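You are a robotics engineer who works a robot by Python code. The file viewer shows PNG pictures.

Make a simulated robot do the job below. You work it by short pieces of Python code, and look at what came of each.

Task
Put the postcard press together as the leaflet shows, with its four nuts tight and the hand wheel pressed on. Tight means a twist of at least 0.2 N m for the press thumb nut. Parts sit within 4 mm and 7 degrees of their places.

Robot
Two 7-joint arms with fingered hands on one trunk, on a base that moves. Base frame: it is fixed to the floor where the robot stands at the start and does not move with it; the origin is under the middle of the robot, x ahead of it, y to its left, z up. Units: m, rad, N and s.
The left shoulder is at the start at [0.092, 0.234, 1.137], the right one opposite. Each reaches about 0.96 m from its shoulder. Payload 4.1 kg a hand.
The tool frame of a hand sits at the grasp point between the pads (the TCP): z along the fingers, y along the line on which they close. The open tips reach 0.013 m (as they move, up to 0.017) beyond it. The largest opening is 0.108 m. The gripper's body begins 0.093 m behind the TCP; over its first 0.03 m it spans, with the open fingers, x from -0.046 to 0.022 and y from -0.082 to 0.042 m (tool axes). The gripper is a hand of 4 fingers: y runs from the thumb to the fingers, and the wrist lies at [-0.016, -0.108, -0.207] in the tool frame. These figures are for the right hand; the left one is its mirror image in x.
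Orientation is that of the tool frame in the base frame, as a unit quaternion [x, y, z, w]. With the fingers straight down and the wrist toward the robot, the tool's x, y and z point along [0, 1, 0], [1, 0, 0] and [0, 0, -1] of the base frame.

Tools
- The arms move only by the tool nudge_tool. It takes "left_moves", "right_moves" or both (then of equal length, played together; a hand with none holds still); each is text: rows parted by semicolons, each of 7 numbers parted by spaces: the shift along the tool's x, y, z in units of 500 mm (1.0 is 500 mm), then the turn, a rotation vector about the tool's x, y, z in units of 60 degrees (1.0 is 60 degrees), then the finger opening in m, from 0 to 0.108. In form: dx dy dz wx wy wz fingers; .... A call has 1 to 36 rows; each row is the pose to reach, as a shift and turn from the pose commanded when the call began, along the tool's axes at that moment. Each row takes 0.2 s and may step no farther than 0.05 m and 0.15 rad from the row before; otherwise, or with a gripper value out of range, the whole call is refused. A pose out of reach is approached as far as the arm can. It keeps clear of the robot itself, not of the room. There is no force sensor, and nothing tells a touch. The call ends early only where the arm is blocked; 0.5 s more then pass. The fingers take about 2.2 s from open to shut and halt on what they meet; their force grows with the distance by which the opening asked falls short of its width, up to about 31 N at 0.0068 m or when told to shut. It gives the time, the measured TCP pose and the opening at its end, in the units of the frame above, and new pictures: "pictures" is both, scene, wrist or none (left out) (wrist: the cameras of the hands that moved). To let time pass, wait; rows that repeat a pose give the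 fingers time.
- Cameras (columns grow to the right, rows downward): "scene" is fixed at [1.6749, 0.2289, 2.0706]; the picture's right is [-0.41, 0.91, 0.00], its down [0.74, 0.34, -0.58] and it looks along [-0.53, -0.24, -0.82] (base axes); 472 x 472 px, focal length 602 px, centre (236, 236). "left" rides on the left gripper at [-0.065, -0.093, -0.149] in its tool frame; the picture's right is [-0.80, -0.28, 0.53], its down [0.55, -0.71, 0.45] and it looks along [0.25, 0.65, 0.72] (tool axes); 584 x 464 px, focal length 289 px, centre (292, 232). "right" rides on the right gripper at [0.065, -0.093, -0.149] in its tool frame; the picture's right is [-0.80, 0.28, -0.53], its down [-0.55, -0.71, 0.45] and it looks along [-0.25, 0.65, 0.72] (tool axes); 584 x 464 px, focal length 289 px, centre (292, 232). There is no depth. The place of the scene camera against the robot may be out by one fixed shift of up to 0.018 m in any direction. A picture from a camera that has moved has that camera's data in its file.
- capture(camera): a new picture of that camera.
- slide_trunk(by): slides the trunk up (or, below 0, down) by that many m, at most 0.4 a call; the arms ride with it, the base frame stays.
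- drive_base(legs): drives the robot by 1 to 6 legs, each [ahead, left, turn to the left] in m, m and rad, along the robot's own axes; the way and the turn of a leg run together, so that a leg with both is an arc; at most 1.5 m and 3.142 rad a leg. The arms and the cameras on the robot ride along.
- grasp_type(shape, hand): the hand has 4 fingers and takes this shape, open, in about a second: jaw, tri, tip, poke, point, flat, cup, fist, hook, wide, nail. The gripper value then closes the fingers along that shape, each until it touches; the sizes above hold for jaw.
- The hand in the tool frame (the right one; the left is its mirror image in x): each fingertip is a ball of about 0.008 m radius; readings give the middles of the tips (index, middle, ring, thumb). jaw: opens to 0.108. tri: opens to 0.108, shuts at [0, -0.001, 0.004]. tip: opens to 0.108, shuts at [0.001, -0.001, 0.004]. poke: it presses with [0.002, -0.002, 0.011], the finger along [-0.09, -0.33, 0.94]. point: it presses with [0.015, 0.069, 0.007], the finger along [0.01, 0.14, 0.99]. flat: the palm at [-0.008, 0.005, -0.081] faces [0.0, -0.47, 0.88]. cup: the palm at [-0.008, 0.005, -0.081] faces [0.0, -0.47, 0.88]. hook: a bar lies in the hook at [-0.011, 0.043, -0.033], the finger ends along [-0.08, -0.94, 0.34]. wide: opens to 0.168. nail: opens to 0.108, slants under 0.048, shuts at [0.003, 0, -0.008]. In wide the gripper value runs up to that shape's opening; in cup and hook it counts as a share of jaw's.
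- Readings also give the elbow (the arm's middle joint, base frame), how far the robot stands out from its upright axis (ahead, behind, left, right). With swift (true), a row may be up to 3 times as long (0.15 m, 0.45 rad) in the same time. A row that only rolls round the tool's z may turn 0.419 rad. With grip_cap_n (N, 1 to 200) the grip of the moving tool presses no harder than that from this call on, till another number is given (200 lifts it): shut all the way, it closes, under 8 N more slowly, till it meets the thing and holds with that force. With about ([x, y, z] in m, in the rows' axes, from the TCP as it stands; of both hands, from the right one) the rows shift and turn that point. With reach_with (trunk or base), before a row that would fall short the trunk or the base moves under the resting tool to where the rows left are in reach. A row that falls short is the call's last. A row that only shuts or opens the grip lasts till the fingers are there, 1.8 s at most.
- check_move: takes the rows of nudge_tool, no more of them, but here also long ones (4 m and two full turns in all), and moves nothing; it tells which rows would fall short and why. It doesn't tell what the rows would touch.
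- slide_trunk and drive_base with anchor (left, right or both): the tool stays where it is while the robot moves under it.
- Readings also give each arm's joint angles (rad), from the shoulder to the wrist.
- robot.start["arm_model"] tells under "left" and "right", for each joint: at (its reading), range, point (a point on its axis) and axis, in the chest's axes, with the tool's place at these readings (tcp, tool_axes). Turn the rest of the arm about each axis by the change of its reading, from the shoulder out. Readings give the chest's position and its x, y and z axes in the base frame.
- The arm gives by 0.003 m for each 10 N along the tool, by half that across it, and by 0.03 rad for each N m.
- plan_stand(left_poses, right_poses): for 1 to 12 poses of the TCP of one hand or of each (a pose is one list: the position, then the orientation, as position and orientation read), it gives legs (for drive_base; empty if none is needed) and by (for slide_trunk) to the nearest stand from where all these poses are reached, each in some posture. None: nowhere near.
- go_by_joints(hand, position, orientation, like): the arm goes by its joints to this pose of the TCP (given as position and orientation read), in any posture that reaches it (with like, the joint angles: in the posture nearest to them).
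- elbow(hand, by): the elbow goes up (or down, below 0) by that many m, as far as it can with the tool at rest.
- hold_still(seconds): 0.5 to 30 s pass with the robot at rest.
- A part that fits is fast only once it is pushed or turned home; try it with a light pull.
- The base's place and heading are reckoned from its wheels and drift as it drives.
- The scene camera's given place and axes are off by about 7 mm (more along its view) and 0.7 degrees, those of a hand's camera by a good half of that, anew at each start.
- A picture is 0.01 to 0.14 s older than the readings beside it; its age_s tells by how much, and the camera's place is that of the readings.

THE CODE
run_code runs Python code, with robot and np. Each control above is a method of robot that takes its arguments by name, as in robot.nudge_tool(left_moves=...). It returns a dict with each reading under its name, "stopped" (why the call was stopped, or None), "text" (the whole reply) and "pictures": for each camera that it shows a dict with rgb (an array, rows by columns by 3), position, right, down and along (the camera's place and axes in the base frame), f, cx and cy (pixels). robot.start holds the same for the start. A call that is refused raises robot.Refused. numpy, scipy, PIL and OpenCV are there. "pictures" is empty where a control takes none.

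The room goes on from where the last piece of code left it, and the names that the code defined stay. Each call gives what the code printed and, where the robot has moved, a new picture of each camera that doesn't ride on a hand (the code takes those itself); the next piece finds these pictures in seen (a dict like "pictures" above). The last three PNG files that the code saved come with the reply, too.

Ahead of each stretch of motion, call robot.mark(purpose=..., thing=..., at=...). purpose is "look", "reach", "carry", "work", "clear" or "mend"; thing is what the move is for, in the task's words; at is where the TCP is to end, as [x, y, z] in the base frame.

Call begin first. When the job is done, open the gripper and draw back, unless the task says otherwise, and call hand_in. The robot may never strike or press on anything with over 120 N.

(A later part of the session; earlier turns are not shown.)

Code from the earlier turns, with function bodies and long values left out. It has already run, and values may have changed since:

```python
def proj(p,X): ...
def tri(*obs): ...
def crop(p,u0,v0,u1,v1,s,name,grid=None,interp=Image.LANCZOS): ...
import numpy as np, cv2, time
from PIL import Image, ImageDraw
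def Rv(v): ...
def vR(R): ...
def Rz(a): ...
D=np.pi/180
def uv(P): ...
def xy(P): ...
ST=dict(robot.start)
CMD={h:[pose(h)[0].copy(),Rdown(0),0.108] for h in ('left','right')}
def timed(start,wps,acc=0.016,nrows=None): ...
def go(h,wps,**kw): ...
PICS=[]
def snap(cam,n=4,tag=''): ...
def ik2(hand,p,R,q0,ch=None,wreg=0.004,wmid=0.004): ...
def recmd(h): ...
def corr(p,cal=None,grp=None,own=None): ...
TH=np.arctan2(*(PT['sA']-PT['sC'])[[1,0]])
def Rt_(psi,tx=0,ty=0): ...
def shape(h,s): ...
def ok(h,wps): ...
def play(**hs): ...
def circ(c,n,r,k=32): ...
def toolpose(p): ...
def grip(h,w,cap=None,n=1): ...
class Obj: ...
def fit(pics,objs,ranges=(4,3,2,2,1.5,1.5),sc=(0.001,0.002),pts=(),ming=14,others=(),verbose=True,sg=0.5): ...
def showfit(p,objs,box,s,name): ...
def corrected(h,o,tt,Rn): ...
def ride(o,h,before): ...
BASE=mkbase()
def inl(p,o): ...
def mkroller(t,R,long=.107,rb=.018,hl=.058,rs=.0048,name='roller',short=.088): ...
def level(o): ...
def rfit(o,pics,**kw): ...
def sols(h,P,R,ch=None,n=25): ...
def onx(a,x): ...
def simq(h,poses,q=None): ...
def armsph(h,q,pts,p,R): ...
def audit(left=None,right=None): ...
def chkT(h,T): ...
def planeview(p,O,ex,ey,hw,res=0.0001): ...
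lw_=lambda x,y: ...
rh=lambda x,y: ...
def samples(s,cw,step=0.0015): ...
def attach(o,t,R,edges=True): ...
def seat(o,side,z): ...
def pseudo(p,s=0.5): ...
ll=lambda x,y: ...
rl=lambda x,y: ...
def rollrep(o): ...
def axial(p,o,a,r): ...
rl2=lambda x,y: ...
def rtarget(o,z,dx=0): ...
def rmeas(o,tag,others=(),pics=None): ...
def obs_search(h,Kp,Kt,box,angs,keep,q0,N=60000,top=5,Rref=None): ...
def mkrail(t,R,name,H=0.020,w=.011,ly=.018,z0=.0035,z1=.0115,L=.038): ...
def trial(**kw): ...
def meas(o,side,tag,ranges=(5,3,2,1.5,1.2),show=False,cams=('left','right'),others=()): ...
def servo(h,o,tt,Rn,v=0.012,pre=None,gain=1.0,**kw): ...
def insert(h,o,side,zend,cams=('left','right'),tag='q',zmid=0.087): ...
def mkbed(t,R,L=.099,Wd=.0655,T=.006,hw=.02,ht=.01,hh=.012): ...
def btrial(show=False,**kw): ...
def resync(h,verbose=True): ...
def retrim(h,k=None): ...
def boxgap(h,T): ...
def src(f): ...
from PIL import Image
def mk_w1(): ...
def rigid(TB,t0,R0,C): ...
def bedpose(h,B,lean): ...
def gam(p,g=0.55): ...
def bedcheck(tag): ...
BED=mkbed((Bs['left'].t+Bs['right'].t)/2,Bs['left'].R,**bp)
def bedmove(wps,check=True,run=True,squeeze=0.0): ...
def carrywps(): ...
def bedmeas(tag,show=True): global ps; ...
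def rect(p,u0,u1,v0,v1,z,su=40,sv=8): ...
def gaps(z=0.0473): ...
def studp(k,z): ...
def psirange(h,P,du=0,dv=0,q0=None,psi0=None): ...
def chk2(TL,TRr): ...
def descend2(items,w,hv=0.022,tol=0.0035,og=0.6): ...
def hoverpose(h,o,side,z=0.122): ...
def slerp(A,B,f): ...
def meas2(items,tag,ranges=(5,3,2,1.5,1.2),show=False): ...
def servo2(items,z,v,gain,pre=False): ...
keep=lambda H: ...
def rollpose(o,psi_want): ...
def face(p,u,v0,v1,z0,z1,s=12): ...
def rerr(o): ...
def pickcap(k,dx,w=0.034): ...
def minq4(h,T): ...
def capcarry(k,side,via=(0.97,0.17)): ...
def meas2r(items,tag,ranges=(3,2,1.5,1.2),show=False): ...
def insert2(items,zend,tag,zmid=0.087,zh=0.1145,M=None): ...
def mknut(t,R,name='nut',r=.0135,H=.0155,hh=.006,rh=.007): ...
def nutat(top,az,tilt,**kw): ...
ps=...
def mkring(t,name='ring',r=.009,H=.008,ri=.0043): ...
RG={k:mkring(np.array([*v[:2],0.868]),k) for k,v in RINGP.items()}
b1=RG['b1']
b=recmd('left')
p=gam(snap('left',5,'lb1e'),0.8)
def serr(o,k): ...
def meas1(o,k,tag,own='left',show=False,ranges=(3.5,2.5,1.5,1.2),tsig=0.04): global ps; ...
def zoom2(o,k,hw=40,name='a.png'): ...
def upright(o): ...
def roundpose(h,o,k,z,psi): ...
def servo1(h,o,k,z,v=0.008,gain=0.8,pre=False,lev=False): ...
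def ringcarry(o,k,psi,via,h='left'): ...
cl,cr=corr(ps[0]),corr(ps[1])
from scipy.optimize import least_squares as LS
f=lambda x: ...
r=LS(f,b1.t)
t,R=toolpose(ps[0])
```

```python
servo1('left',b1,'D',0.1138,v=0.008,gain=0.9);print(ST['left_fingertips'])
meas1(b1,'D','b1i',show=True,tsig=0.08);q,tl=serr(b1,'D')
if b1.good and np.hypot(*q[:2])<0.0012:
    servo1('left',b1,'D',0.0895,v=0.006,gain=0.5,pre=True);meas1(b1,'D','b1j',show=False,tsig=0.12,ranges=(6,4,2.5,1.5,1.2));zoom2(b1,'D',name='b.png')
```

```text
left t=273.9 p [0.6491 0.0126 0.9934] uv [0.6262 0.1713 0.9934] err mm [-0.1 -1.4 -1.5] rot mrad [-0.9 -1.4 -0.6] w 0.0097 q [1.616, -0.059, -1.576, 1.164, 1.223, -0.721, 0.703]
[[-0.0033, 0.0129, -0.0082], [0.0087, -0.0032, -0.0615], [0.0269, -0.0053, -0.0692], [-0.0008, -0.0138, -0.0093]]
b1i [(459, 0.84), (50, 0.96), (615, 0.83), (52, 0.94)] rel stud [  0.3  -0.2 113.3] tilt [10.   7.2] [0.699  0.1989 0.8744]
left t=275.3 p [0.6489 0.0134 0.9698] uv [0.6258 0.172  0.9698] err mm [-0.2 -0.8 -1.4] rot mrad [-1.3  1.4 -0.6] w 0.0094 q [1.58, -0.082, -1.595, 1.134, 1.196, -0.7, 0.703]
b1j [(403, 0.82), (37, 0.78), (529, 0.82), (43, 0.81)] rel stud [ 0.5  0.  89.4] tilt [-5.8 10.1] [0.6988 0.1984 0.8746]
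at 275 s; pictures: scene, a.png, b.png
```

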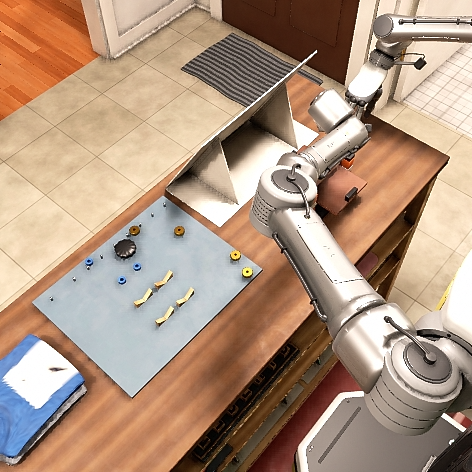

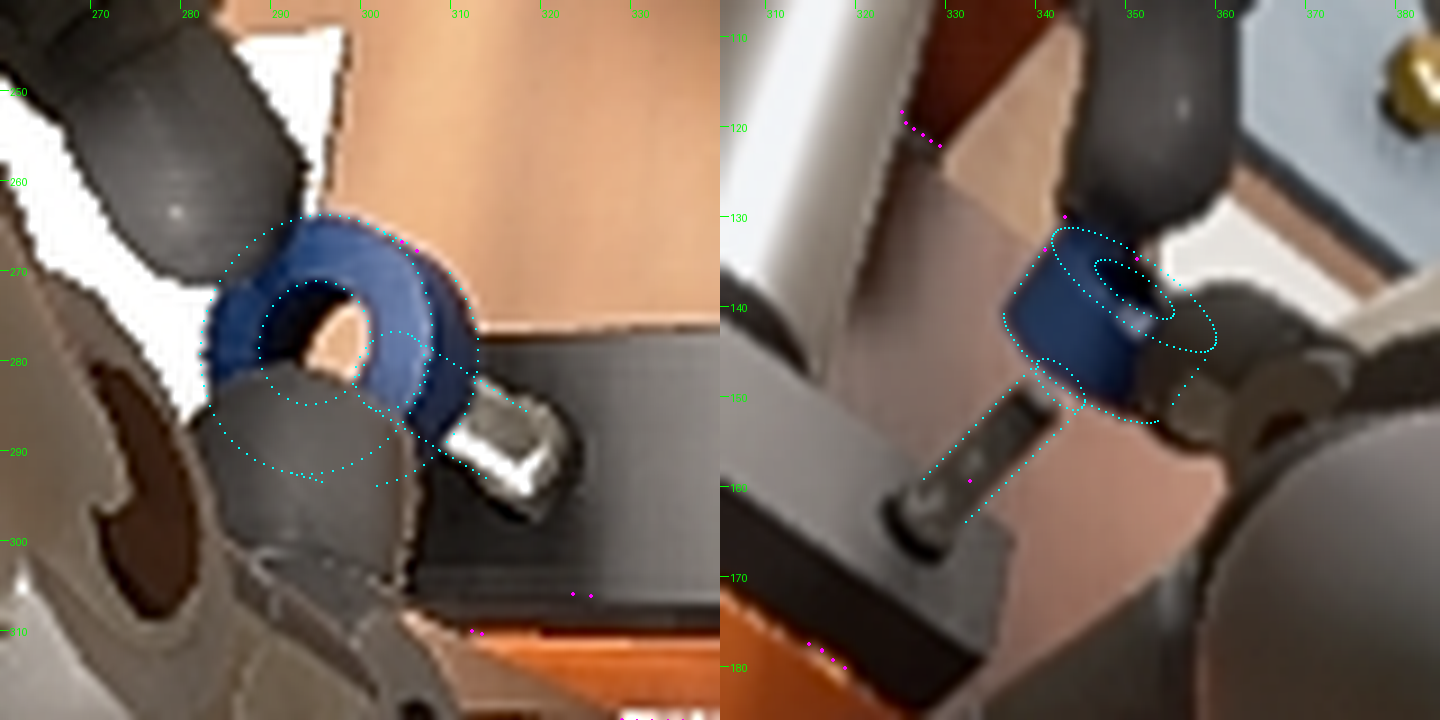

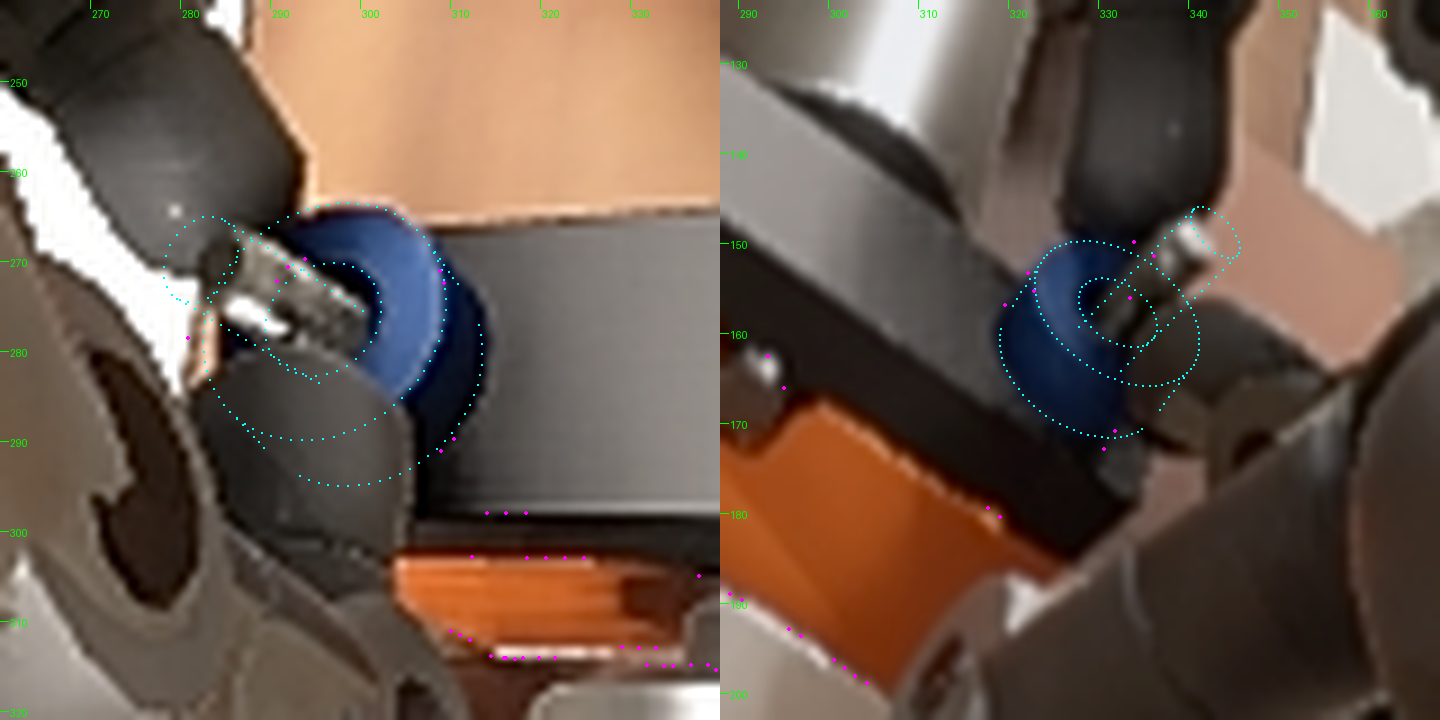

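```python
def ringrelease(o,k,h='left'):
    robot.mark(purpose='clear',thing='blue ring',at=(CMD[h][0]+[0,0,0.03]).tolist())
    grip(h,0.028);o.t=studp(k,0.0875);o.R=np.eye(3);meas1(o,k,o.name+'r',show=True,tsig=0.03)
    q,tl=serr(o,k);return o.good and abs(q[2]-0.0875)<0.002 and tl<5
def toring(o,psi,via,h='left',hz=0.026):
    Rg=Rt_(psi);pl0=CMD[h][0];ppre=o.t+Rg@[0.0016,0,0]+[0,0,hz];zf=max(pl0[2]+0.03,1.0)
    lw=[dict(p=np.array([pl0[0],pl0[1],zf]),v=0.018,r=0.012),dict(p=xy([via[0],via[1],zf]),R=slerp(CMD[h][1],Rg,0.5),r=0.07),dict(p=ppre+[0,0,0.035],R=Rg,r=0.025),dict(p=ppre,v=0.015)]
    T=timed(CMD[h],lw);print('min q4 %.2f box %.3f'%(minq4(h,T),boxgap(h,T)));assert ok(h,lw) and minq4(h,T)>0.85
    robot.mark(purpose='reach',thing='blue ring',at=o.t.tolist())
    play(**{h:T});resync(h)
    p=gam(snap(h,4,h[0]+o.name),0.8);o.sig=np.array([.003,.003,.0007,1e-4,1e-4,1e-4]);fit([p],[o],sc=(1e-5,1e-5),verbose=False);t,R=toolpose(p);print(inl(p,o),uv(o.t),((o.t-t)@R*1000).round(1))
    showfit(p,[o],(220,190,400,370),4,'c.png');return p
okk=ringrelease(b1,'D');print(okk)
if okk:
    b3=RG['b3'];p=toring(b3,-150,(0.95,0.18))
```

```text
left t=276.4 p [0.6489 0.0139 0.9694] uv [0.6257 0.1725 0.9694] err mm [-0.2 -0.3 -1.8] rot mrad [-0.9 -1.4 -0.6] w 0.0271 q [1.58, -0.082, -1.595, 1.134, 1.196, -0.7, 0.703]
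tips [[-0.0011, 0.0224, -0.008], [0.009, -0.0039, -0.0529], [0.0274, -0.0062, -0.0609], [-0.0001, -0.0214, -0.009]]
b1r [(411, 0.84), (77, 0.86), (522, 0.8), (61, 0.98)] rel stud [-0.   0.8 87.4] tilt [ 0.6 -0.1] [0.6988 0.1985 0.8747]
True
min q4 1.13 box 0.063
20 rows; every row is in reach
left fingertips at the last pose, as now bent (base frame): [[1.16, -0.293, 0.9], [1.187, -0.296, 0.945], [1.195, -0.312, 0.954], [1.202, -0.282, 0.902]]
left t=281.0 p [ 1.1808 -0.2885  0.8951] uv [1.2155 0.0097 0.8951] err mm [-0.5 -1.   1.1] rot mrad [ 1.2  1.6 -0.6] w 0.0277 q [1.213, 0.848, -1.461, 1.213, 2.004, -0.672, -0.719]
left cam-derived minus cmd mm [-1.   0.9  1.1] mrad [-0.4  2.5 -1.8]
(72, np.float64(1.0)) [1.2153 0.0123 0.8675] [-0.3 -0.9 27.6]
at 281 s; pictures: scene, a.png, c.png
```

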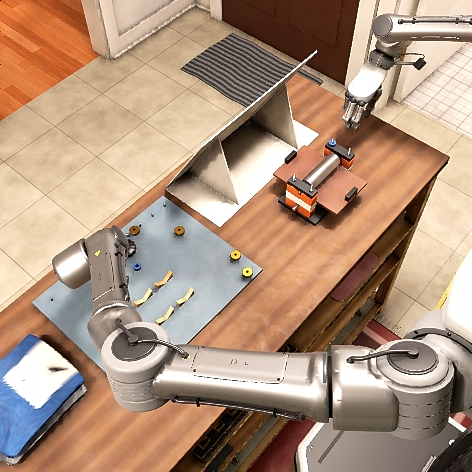

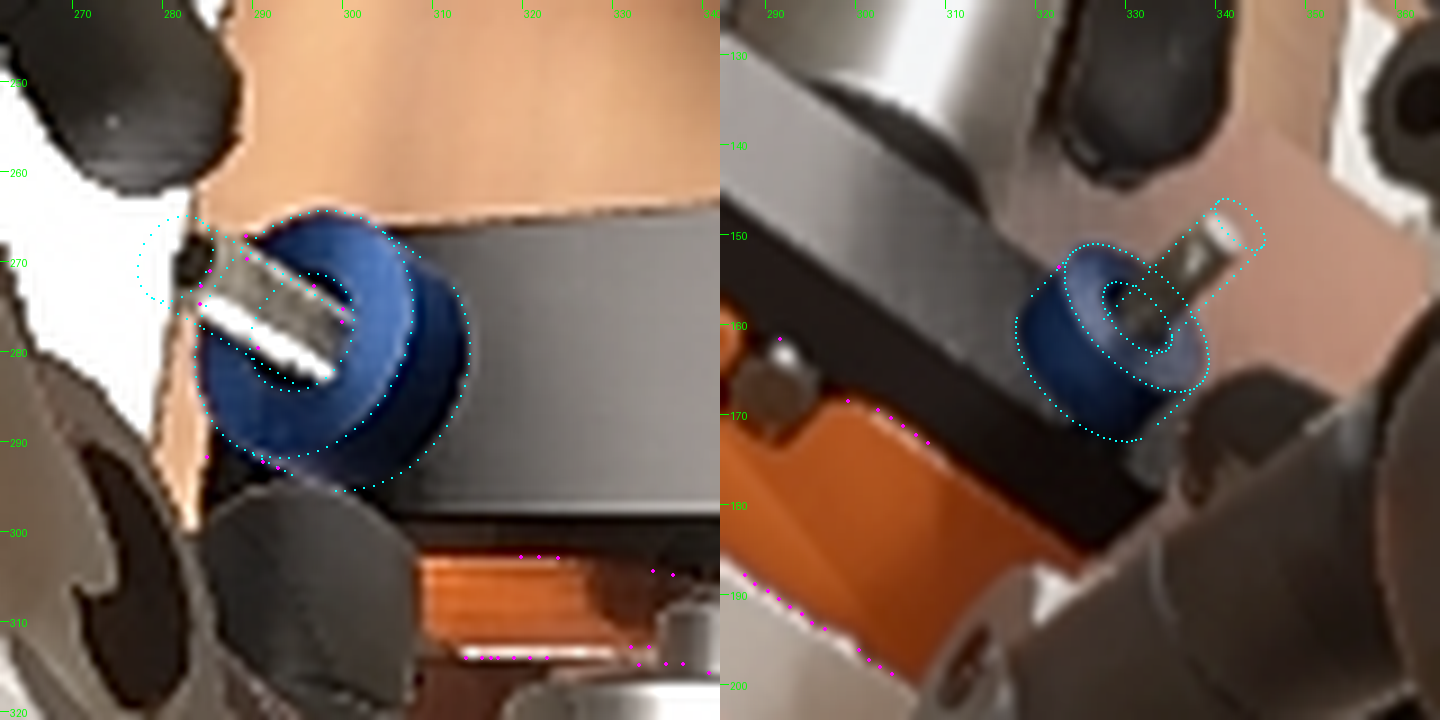

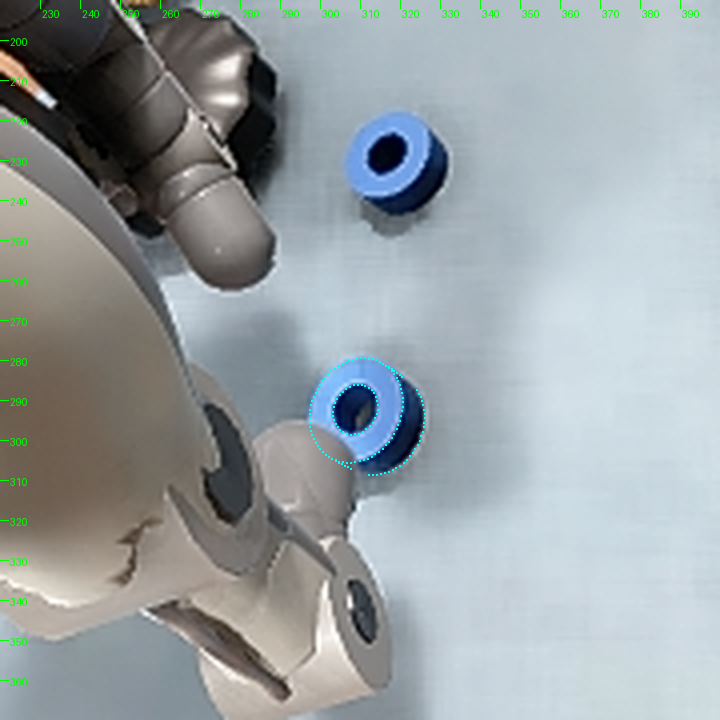

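```python
def ringpick(o,h='left'):
    t,R=toolpose(PICS[-1]);it=(o.t-t)@R;d=R@(it-[-0.0017,0.0006,0.0012]);d[:2]*=0.8
    p0=CMD[h][0];go(h,[dict(p=p0+d*[1,1,0.4],v=0.01,r=0.004),dict(p=p0+d,v=0.007)]);resync(h)
    p=gam(snap(h,3,h[0]+o.name+'c'),0.8);fit([p],[o],sc=(1e-5,1e-5),verbose=False);t,R=toolpose(p);it=(o.t-t)@R;print(inl(p,o),(it*1000).round(1),ST[h+'_fingertips'])
    if not(abs(it[0]+0.0017)<0.002 and abs(it[1])<0.004 and it[2]<0.0035): showfit(p,[o],(240,210,340,330),7,'c.png');return False
    grip(h,0.0,5,n=2)
    p=gam(snap(h,3,h[0]+o.name+'d'),0.8);fit([p],[o],sc=(1e-5,1e-5),verbose=False);t,R=toolpose(p);it=(o.t-t)@R;print(inl(p,o),(it*1000).round(1))
    showfit(p,[o],(240,210,340,330),7,'c.png');return 0.008<ST[h+'_width']<0.016 and inl(p,o)[1]>0.7
def findring(o,h='left'):
    """the held ring may have slid down in the nails: try a few drops"""
    tl={k:recmd(k) for k in CMD};pp=[gam(snap(c,4,c[0]+'f'),0.8) for c in('left','right')]
    for p in pp: p['tools']=tl
    fit(pp,[BASE],ranges=(3.5,2.5,1.5),verbose=False,sc=(.0012,.002),others=[o]);cams=[dict(p,own=p['own']) for p in pp];t0=o.t.copy();R0=o.R.copy();res=[]
    for dz in(0,0.0022,0.0045):
        o.t=t0-[0,0,dz];o.R=R0.copy();o.sig=np.array([.0015]*3+[.08,.08,1e-4]);fit(pp,[o],ranges=(3,2,1.5,1.2),sc=(.0008,1e-5),verbose=False)
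        res.append((sum(inl(p,o)[0]*inl(p,o)[1] for p in pp),o.t.copy(),o.R.copy()))
    print([round(r[0]) for r in res]);o.t,o.R=max(res,key=lambda r:r[0])[1:]
def ringplace(o,k,h='left'):
    findring(o,h);meas1(o,k,o.name+'h',tsig=0.08,show=True)
    for i in range(3):
        q,tl=serr(o,k)
        if not o.good: return False
        if np.hypot(*q[:2])<0.0011: break
        servo1(h,o,k,0.1135,v=0.008,gain=0.9 if i==0 else 0.7);meas1(o,k,o.name+'i',tsig=0.08,show=True)
    q,tl=serr(o,k)
    if not(o.good and np.hypot(*q[:2])<0.0012): return False
    servo1(h,o,k,0.0895,v=0.006,gain=0.5,pre=True);meas1(o,k,o.name+'j',tsig=0.12,ranges=(5,3.5,2.5,1.5,1.2));zoom2(o,k,name='b.png')
    q,tl=serr(o,k);return np.hypot(*q[:2])<0.002 and q[2]<0.094
if ringpick(b3):
    robot.mark(purpose='carry',thing='second blue ring',at=studp('C',0.09).tolist())
    ringcarry(b3,'C',-150,(0.92,0.2));print(ST['left_fingertips'],ST['left_width'])
    print(ringplace(b3,'C'))
```

```text
left t=282.1 p [ 1.1806 -0.2899  0.8692] uv [1.2156 0.0083 0.8692] err mm [-2.1 -1.6  1.6] rot mrad [ 2.4  3.2 -2.2] w 0.0278 q [1.168, 0.805, -1.429, 1.145, 2.002, -0.677, -0.773]
left cam-derived minus cmd mm [-0.6 -0.8  1.2] mrad [0.5 3.9 1.1]
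(91, np.float64(0.989010989010989)) [-2.3 -0.3  1.8] [[-0.0019, 0.0217, -0.0081], [0.0088, -0.0034, -0.0516], [0.0277, -0.0077, -0.0607], [-0.0001, -0.0214, -0.009]]
left t=283.8 p [ 1.1811 -0.2898  0.8688] uv [1.2161 0.0085 0.8688] err mm [-1.6 -1.5  1.2] rot mrad [ 1.2  1.6 -2.2] w 0.0127 q [1.166, 0.805, -1.429, 1.143, 2.002, -0.677, -0.773]
tips [[-0.0027, 0.0156, -0.008], [0.0091, -0.0037, -0.0581], [0.0272, -0.0068, -0.0671], [-0.0004, -0.0135, -0.0092]]
(52, np.float64(0.9807692307692307)) [-2.2  1.2  1.6]
min q4 1.15 box 0.067
22 rows; every row is in reach
left fingertips at the last pose, as now bent (base frame): [[0.644, 0.062, 1.001], [0.665, 0.056, 1.051], [0.673, 0.039, 1.06], [0.671, 0.068, 1.002]]
left t=288.7 p [0.658  0.0633 0.9935] uv [0.6224 0.2226 0.9935] err mm [-1.4 -1.  -0.5] rot mrad [ 1.2  1.6 -2.2] w 0.0 q [1.56, -0.044, -1.557, 1.332, 1.028, -0.805, 0.888]
left cam-derived minus cmd mm [-0.8 -0.5  0.1] mrad [ 0.6 -0.6  0.4]
[[-0.0029, 0.0067, -0.0082], [0.0097, -0.004, -0.0551], [0.0267, -0.0081, -0.0629], [-0.003, -0.0045, -0.0087]] 0.0
[7, 11, 14]
b3h [(344, 0.63), (3, 0.67), (430, 0.8), (10, 0.9)] rel stud [ -2.1  -3.3 112.6] tilt [-0.8 -2.7] [0.6999 0.199  0.8749]
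False
at 289 s; pictures: scene, c.png, a.png
```

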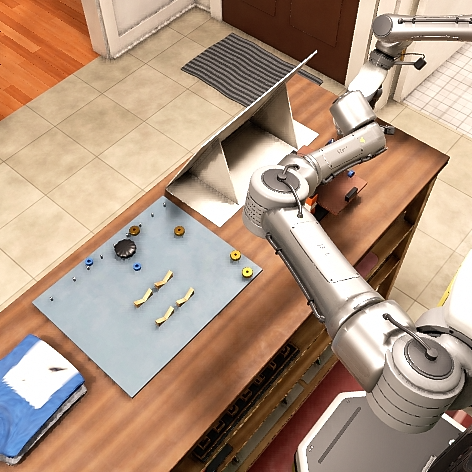

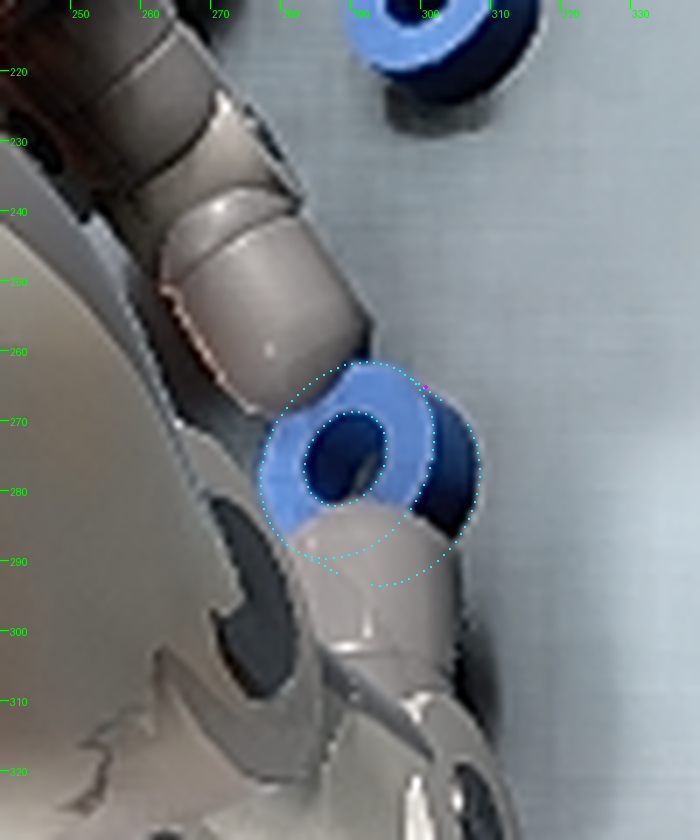

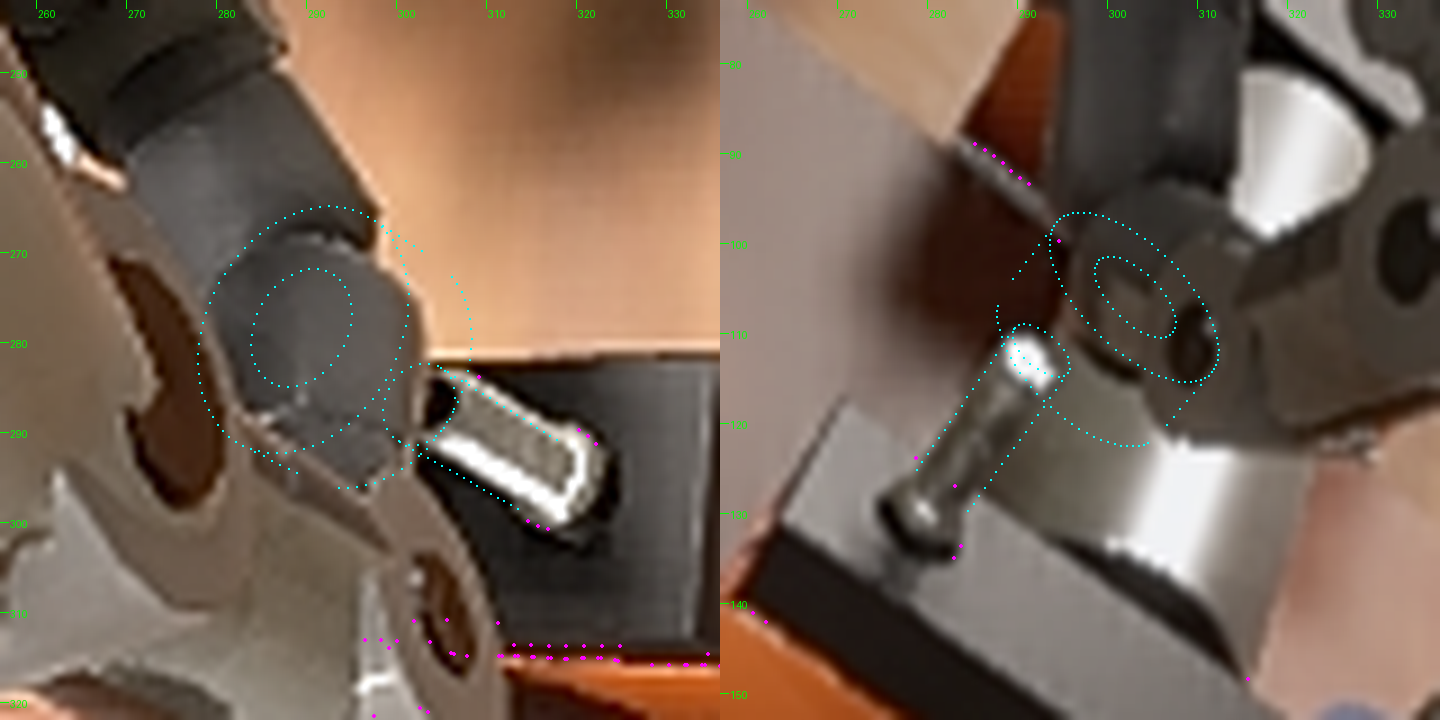

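```python
s=snap('scene',6,'sx5');crop(s,290,130,390,230,9,'a.png',grid=10)
pl=gam(snap('left',5,'lx5'),0.8);crop(pl,200,130,584,464,2.8,'b.png',grid=20)
pr=gam(snap('right',5,'rx5'),0.8);crop(pr,160,20,400,240,4.4,'c.png',grid=20)
```

```text
at 289 s; pictures: a.png, b.png, c.png
```

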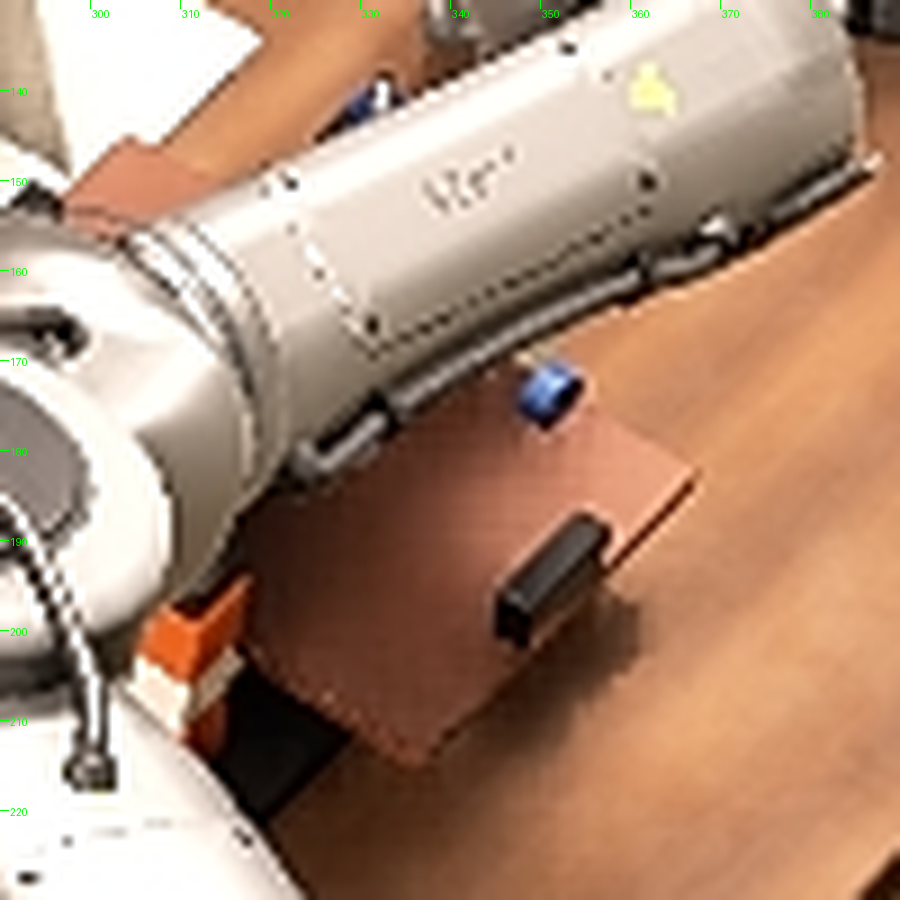

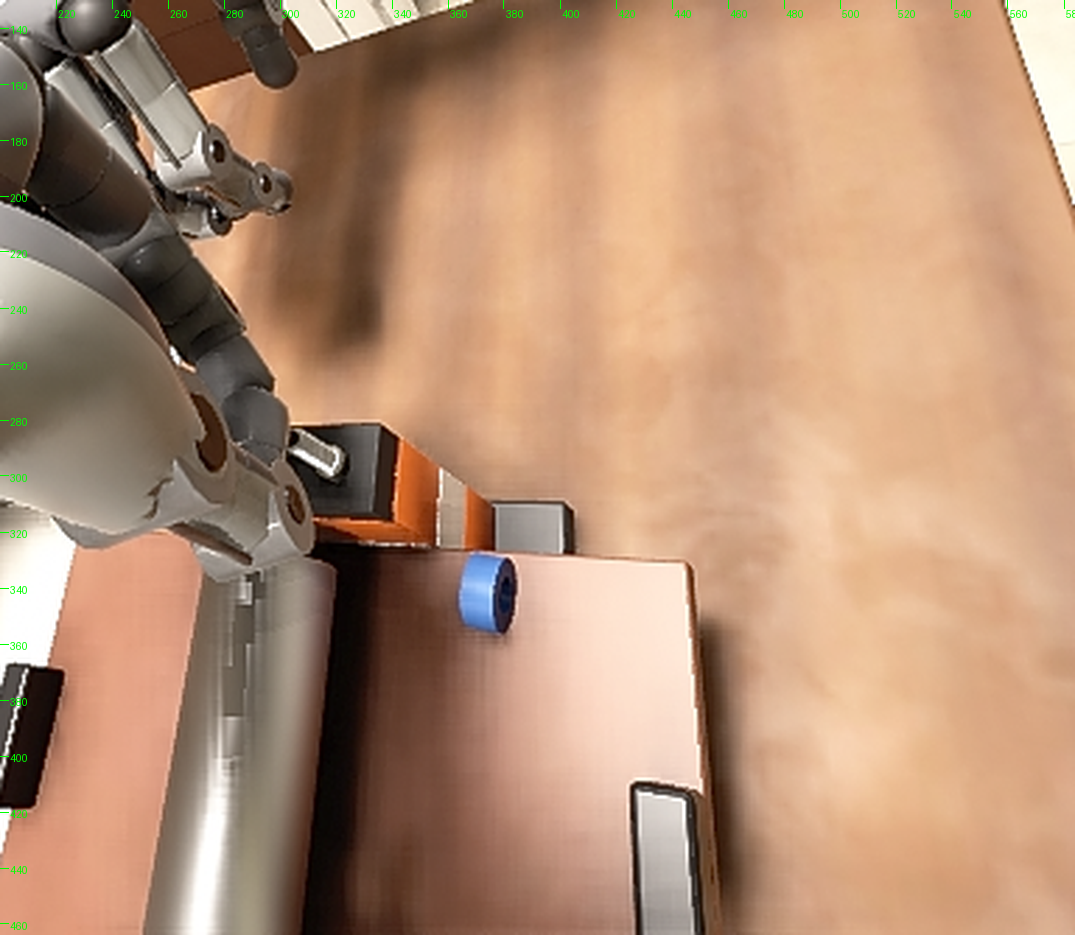

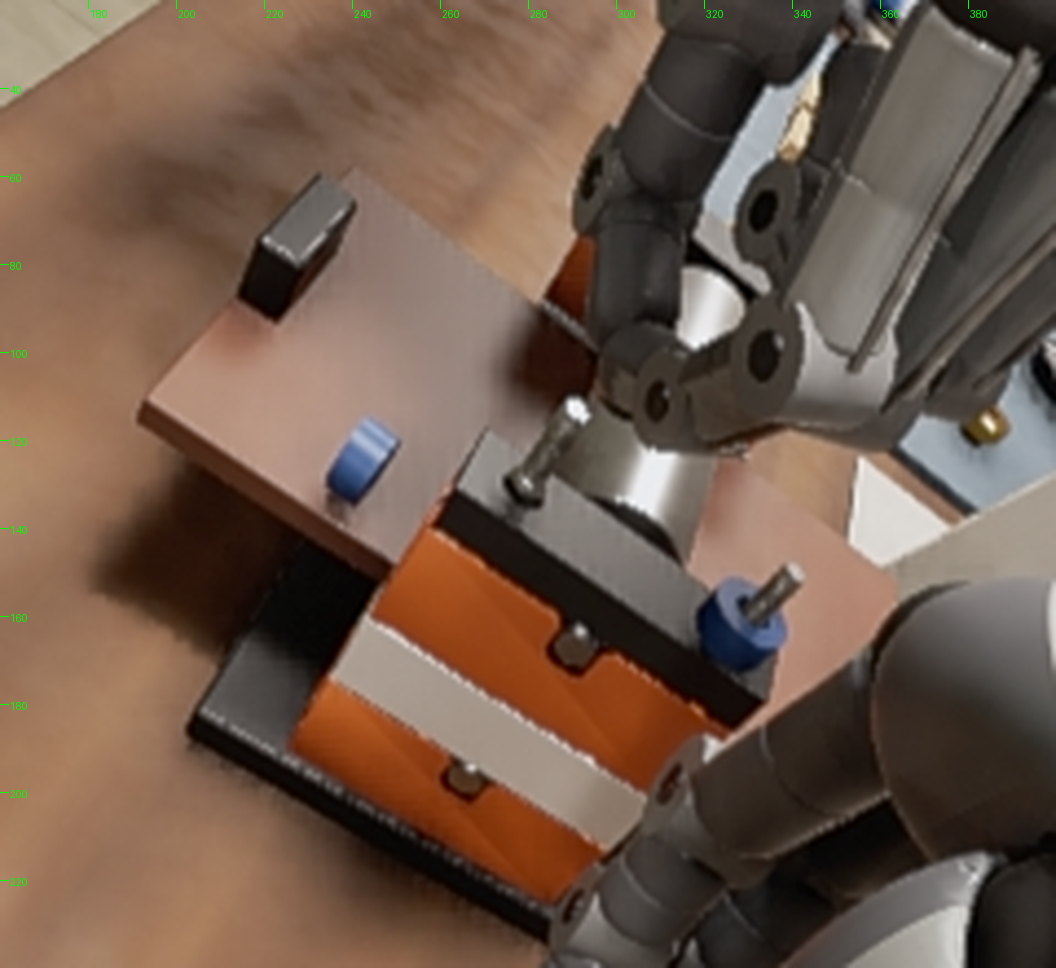

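```python
BASE.t=xy([0.6996,0.1995,0.8742]);BASE.R=Rz(TH-0.15*D)
tl={h:recmd(h) for h in CMD}
for p in(pl,pr): p['tools']=tl
fit([pl,pr],[BASE],ranges=(3,2,1.5,1.2),sc=(.0012,.002))
X,e=tri((corr(pl),373.5,341.5),(corr(pr),242.5,124.5));print((X-BASE.t)@BASE.R,e)
b3=mkring(X-BASE.R[:,1]*0.004,'b3');b3.R=BASE.R@Rv([-np.pi/2,0,0]);b3.circs=[((0,0,.008),(0,0,1),.0043,'top'),((0,0,.008),(0,0,1),.009,'rim'),((0,0,0),(0,0,-1),.009,'rim')]
b3.sig=np.array([.002,.002,.002,1e-4,1e-4,.2]);BED.sig=np.array([.001,.003,.001,.03,.003,.005])
fit([pl,pr],[BASE,b3,BED],ranges=(3,2,1.5,1.2),sc=(.0012,.002))
print('ring',(b3.W([0,0,.004])-BASE.t)@BASE.R,BASE.R.T@b3.R[:,2],'bed',(BED.t-BASE.t)@BASE.R,vR(BASE.R.T@BED.R@Rz(-np.pi/2))/D)
ims=[]
for q in(pl,pr):
    c_=proj(corr(q),b3.t).astype(int);ims.append(np.array(showfit(q,[b3,BED],(c_[0]-30,c_[1]-30,c_[0]+30,c_[1]+30),11,'a.png')))
Image.fromarray(np.hstack(ims)).save('a.png')
q0=np.array(ST['left_joint angles']);C3=b3.W([0,0,.004])
for th in(40,45,50):
    q,e,pts=ik2('left',C3,Rt_(-180,0,th),q0,wreg=0.003);print('pick',th,q.round(2),round(e,4),uv(pts[3]).round(2))
    for psi in(-135,-115,-100,-90):
        q2,e,pts=ik2('left',studp('C',0.098),Rt_(psi,0,th-90),q,wreg=0.003);print('   place',psi,q2.round(2),round(e,4),uv(pts[3]).round(2))
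```

```text
lx5 base 343 med|r| 0.35 in 0.66;   rx5 base 437 med|r| 0.26 in 0.78;
   base t [0.7002 0.1996 0.8744] moved [ 0.6  0.1  0.2  0.   0.  -2. ] sd [0.8 0.8 0.3 0.  0.  2.3]
   own lx5 [-0.4  0.4 -2.3 -3.6  2.  -1.4]
   own rx5 [ 0.2 -0.4 -0.8 -1.6 -1.5  1.1]
[-0.0553  0.0549  0.056 ] [np.float64(0.00032215245863503487), np.float64(0.00032215245863496516)]
   lx5 base 306 med|r| 0.30 in 0.70;   lx5 b3 97 med|r| 0.25 in 0.90;   rx5 base 439 med|r| 0.25 in 0.79;   rx5 b3 50 med|r| 0.20 in 0.84;   rx5 bed 1 med|r| 0.03 in 1.00;
   base t [0.7004 0.1996 0.8746] moved [ 0.2 -0.1  0.2  0.   0.  -2. ] sd [0.7 0.8 0.3 0.  0.  2.4]
   b3 t [0.6447 0.2513 0.9301] moved [  -0.4    0.5   -0.3   -0.     0.  -106.2] sd [0.7 0.7 0.4 0.1 0.1 9.2]
   bed t [0.6995 0.1984 0.9137] moved [ 0.  -1.1  0.   2.3  0.   0. ] sd [ 1.   1.1  1.  29.4  3.   5. ]
   own lx5 [-0.4  0.3 -2.2 -3.2  1.2 -1.6]
   own rx5 [ 0.4 -0.3 -0.5 -0.5 -1.8  1.4]
ring [-0.0556  0.0553  0.0555] [ 0.1041  0.9946 -0.    ] bed [-0.0009 -0.0012  0.0392] [0.1341 0.001  0.1067]
pick 40 [ 1.32 -0.06 -1.73  1.5   0.25 -0.92  0.61] 0.0001 [1.08 0.34 1.18]
   place -135 [ 1.14  0.01 -1.2   1.22  1.44 -0.57  0.67] 0.0002 [1.12 0.34 1.14]
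   place -115 [ 0.98  0.03 -1.26  1.41  0.56 -0.61  1.55] 0.0001 [1.14 0.37 1.08]
   place -100 [ 0.88 -0.03 -1.25  1.45  0.16 -0.8   1.9 ] 0.0001 [1.13 0.4  1.05]
   place -90 [ 0.85 -0.07 -1.27  1.45 -0.01 -0.95  2.1 ] 0.0002 [1.12 0.41 1.04]
pick 45 [ 1.29 -0.07 -1.74  1.49  0.15 -0.97  0.61] 0.0002 [1.08 0.34 1.17]
   place -135 [ 1.18  0.02 -1.25  1.25  1.33 -0.58  0.78] 0.0002 [1.12 0.34 1.14]
   place -115 [ 1.03  0.02 -1.28  1.42  0.55 -0.68  1.56] 0.0001 [1.14 0.36 1.1 ]
   place -100 [ 0.95 -0.03 -1.28  1.46  0.21 -0.88  1.9 ] 0.0001 [1.13 0.38 1.07]
   place -90 [ 0.92 -0.07 -1.31  1.45  0.07 -1.03  2.09] 0.0002 [1.11 0.39 1.06]
pick 50 [ 1.26 -0.09 -1.76  1.47  0.05 -1.02  0.6 ] 0.0002 [1.08 0.35 1.15]
   place -135 [ 1.2   0.02 -1.28  1.28  1.22 -0.61  0.87] 0.0002 [1.12 0.33 1.15]
   place -115 [ 1.07  0.01 -1.3   1.42  0.55 -0.75  1.57] 0.0001 [1.13 0.35 1.11]
   place -100 [ 1.01 -0.04 -1.32  1.46  0.27 -0.96  1.89] 0.0001 [1.12 0.37 1.09]
   place -90 [ 1.   -0.08 -1.34  1.45  0.15 -1.11  2.07] 0.0002 [1.1  0.38 1.08]
at 289 s; pictures: a.png
```

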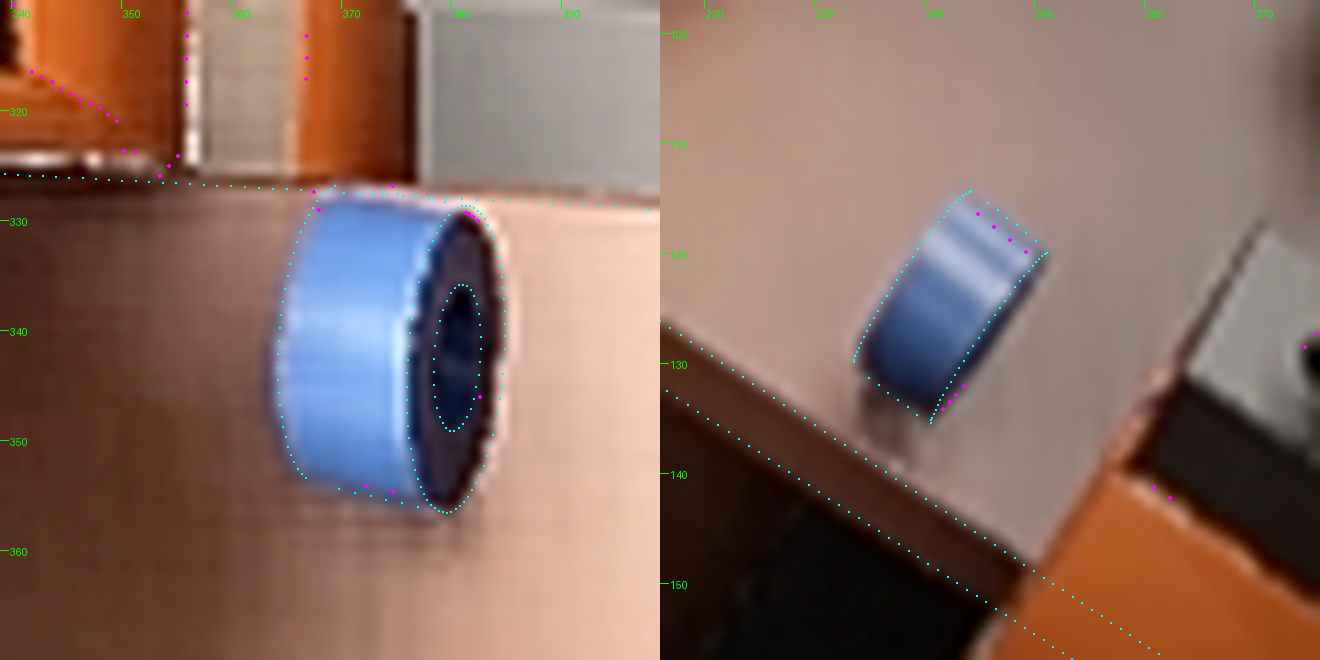

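```python
Rg=Rt_(-185,0,45);TIPM=np.array([0.0,0.0,0.0035]);pg=C3+[0,0,0.0012]-Rg@TIPM;pl0=CMD['left'][0]
lw=[dict(p=pl0+xy([0.005,0.012,0.008]),v=0.015,r=0.008,w=0.02),dict(p=pg+xy([0,0.022,0.05]),R=Rg,w=0.06,om=0.12)]
TL=timed(CMD['left'],lw);audit(TL,None);print(minq4('left',TL))
if chk2(TL,[tuple(CMD['right'])]):
    robot.mark(purpose='mend',thing='dropped blue ring',at=pg.tolist())
    play(left=TL,grip_cap_n=8);shape('left','tip');retrim('left')
    go('left',[dict(p=pg+xy([0,0.008,0.036]),w=0.05,r=0.006),dict(p=pg+xy([0,0.002,0.016]),w=0.03,v=0.008)]);resync('left')
    def meas3(tag):
        global ps
        tl={h:recmd(h) for h in CMD};ps=[gam(snap(c,5,c[0].upper()+tag),0.8) for c in('left','right')]
        for p in ps: p['tools']=tl
        b3.sig=np.array([.002,.002,.002,1e-4,1e-4,.05]);fit(ps,[BASE,b3],ranges=(4,3,2,1.5,1.2),sc=(.0012,.002),verbose=False)
        t,R=toolpose(ps[0]);T=np.array(ST['left_fingertips'])[[0,3]]@R.T+t
        print([(inl(p,x)[0],float(round(inl(p,x)[1],2))) for p in ps for x in(BASE,b3)],'ring',((b3.W([0,0,.004])-BASE.t)@BASE.R*1000).round(1),'tips rel ring (u,v,z)',((T-b3.W([0,0,.004]))@BASE.R*1000).round(1).tolist())
        ims=[]
        for q in ps:
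            c_=proj(corr(q),b3.t).astype(int);box=(c_[0]-45,c_[1]-45,c_[0]+45,c_[1]+45);im=showfit(q,[b3],box,8,'a.png');d=ImageDraw.Draw(im)
            for x in T: d.line([tuple(a) for a in (proj(corr(q),circ(x,x-corr(q)['position'],0.0075))-box[:2])*8],fill=(0,255,0))
            ims.append(np.array(im))
        Image.fromarray(np.hstack(ims)).save('a.png');return T
    T=meas3('b3k')
```

```text
left ik err 0.0000 margin 0.37 end q [ 1.5  -0.01 -1.79  1.66  0.23 -0.95  0.73] leaflet gap 0.139
right ik err 0.0000 margin 0.54 end q [ 0.76  1.29 -0.85  1.37  2.11 -1.29 -1.4 ] leaflet gap 0.099
arm gap 0.033
1.3543449306245503
11 rows every row is in reach

left t=292.2 p [0.6935 0.1118 0.9821] uv [0.645  0.2783 0.9821] err mm [-0.8 -1.2 -1.7] rot mrad [1.6 2.3 3.2] w 0.0596 q [1.606, -0.021, -1.866, 1.667, 0.229, -0.918, 0.867]
left tip 0.1008 [[0.0, 0.0604, 0.003], [0.0099, -0.0047, -0.0513], [0.0271, -0.008, -0.0607], [0.0069, -0.0616, 0.0009]]
left t=295.2 p [0.6877 0.0937 0.9484] uv [0.6438 0.2594 0.9484] err mm [-1.7  0.1 -1.4] rot mrad [1.9 1.2 0.3] w 0.037 q [1.473, -0.031, -1.85, 1.562, 0.173, -0.873, 0.773]
left cam-derived minus cmd mm [-1.2 -0.2 -2.4] mrad [3.6 3.3 1.4]
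[(114, 0.76), (88, 0.92), (671, 0.83), (31, 0.42)] ring [-55.8  54.1  54.7] tips rel ring (u,v,z) [[-25.6, 6.8, 15.0], [27.4, 0.4, 17.6]]
at 295 s; pictures: scene, a.png
```

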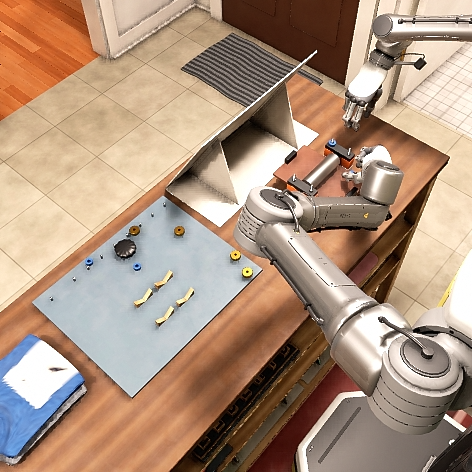

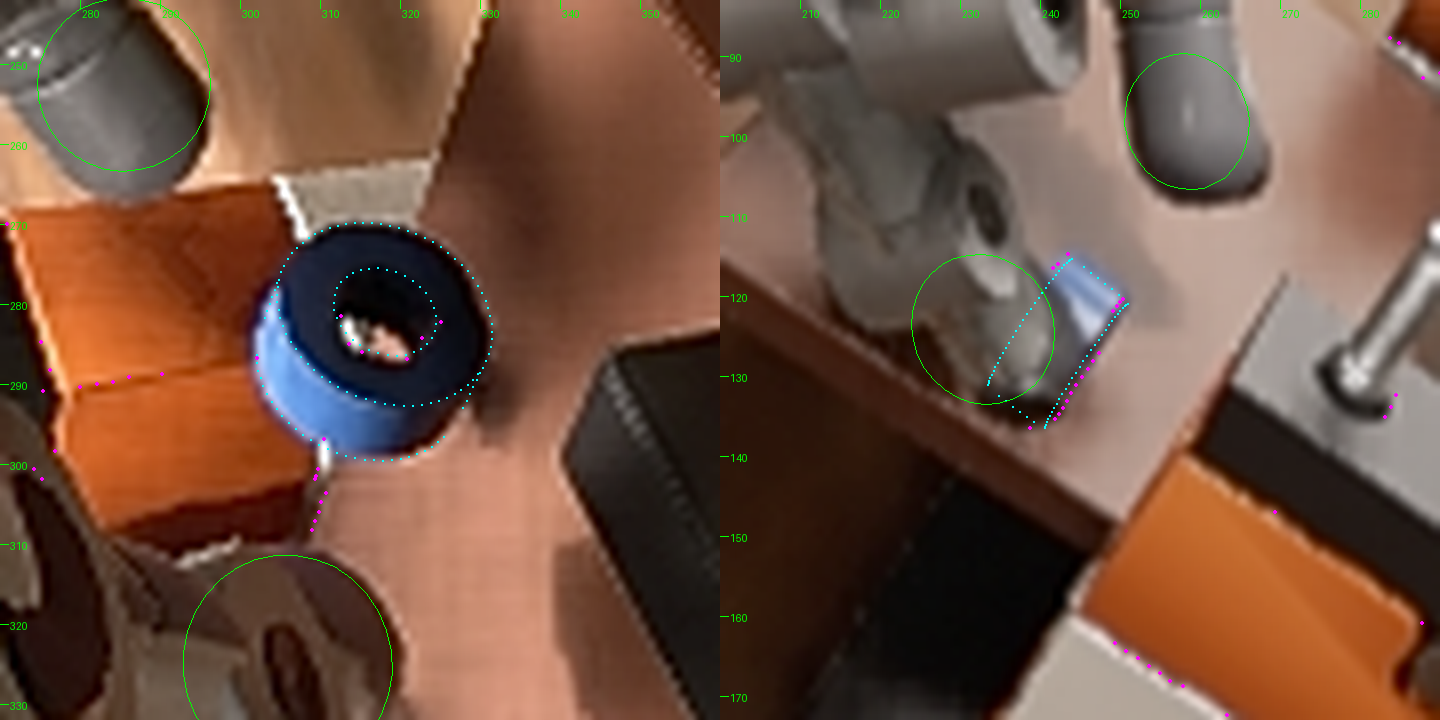

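```python
go('left',[dict(p=CMD['left'][0]+xy([-0.0008,-0.0028,-0.0148]),w=0.028,v=0.005)]);resync('left')
T=meas3('b3l');m=(T.mean(0)-b3.W([0,0,.004]))@BASE.R;print(m*1000)
if abs(m[1])<0.0016 and abs(m[0])<0.003 and -0.001<m[2]<0.003:
    grip('left',0.0,8,n=2);T=meas3('b3m')
```

```text
left t=296.6 p [0.6873 0.091  0.9339] uv [0.644  0.2567 0.9339] err mm [-0.6 -0.1 -1.1] rot mrad [2.1 2.3 2.9] w 0.0278 q [1.367, -0.038, -1.801, 1.52, 0.143, -0.874, 0.667]
left cam-derived minus cmd mm [-0.5 -0.4 -1.8] mrad [3.8 3.3 0.7]
[(17, 0.76), (73, 0.85), (675, 0.85), (28, 1.0)] ring [-55.6  54.2  55.4] tips rel ring (u,v,z) [[-20.2, 1.2, 0.4], [20.2, -1.3, 1.6]]
[-0.0125 -0.0677  0.9942]
left t=298.2 p [0.6878 0.0909 0.9344] uv [0.6445 0.2567 0.9344] err mm [-0.1 -0.2 -0.6] rot mrad [0.6 1.2 3.5] w 0.0115 q [1.367, -0.037, -1.801, 1.522, 0.143, -0.876, 0.667]
tips [[-0.0003, 0.0149, 0.0053], [0.0085, -0.0038, -0.0571], [0.0269, -0.007, -0.0664], [-0.0001, -0.0147, 0.0038]]
[(7, 1.0), (44, 0.84), (661, 0.86), (21, 1.0)] ring [-57.3  54.7  55.1] tips rel ring (u,v,z) [[-13.2, 0.9, 0.2], [16.4, -0.7, 1.3]]
at 298 s; pictures: scene, a.png
```

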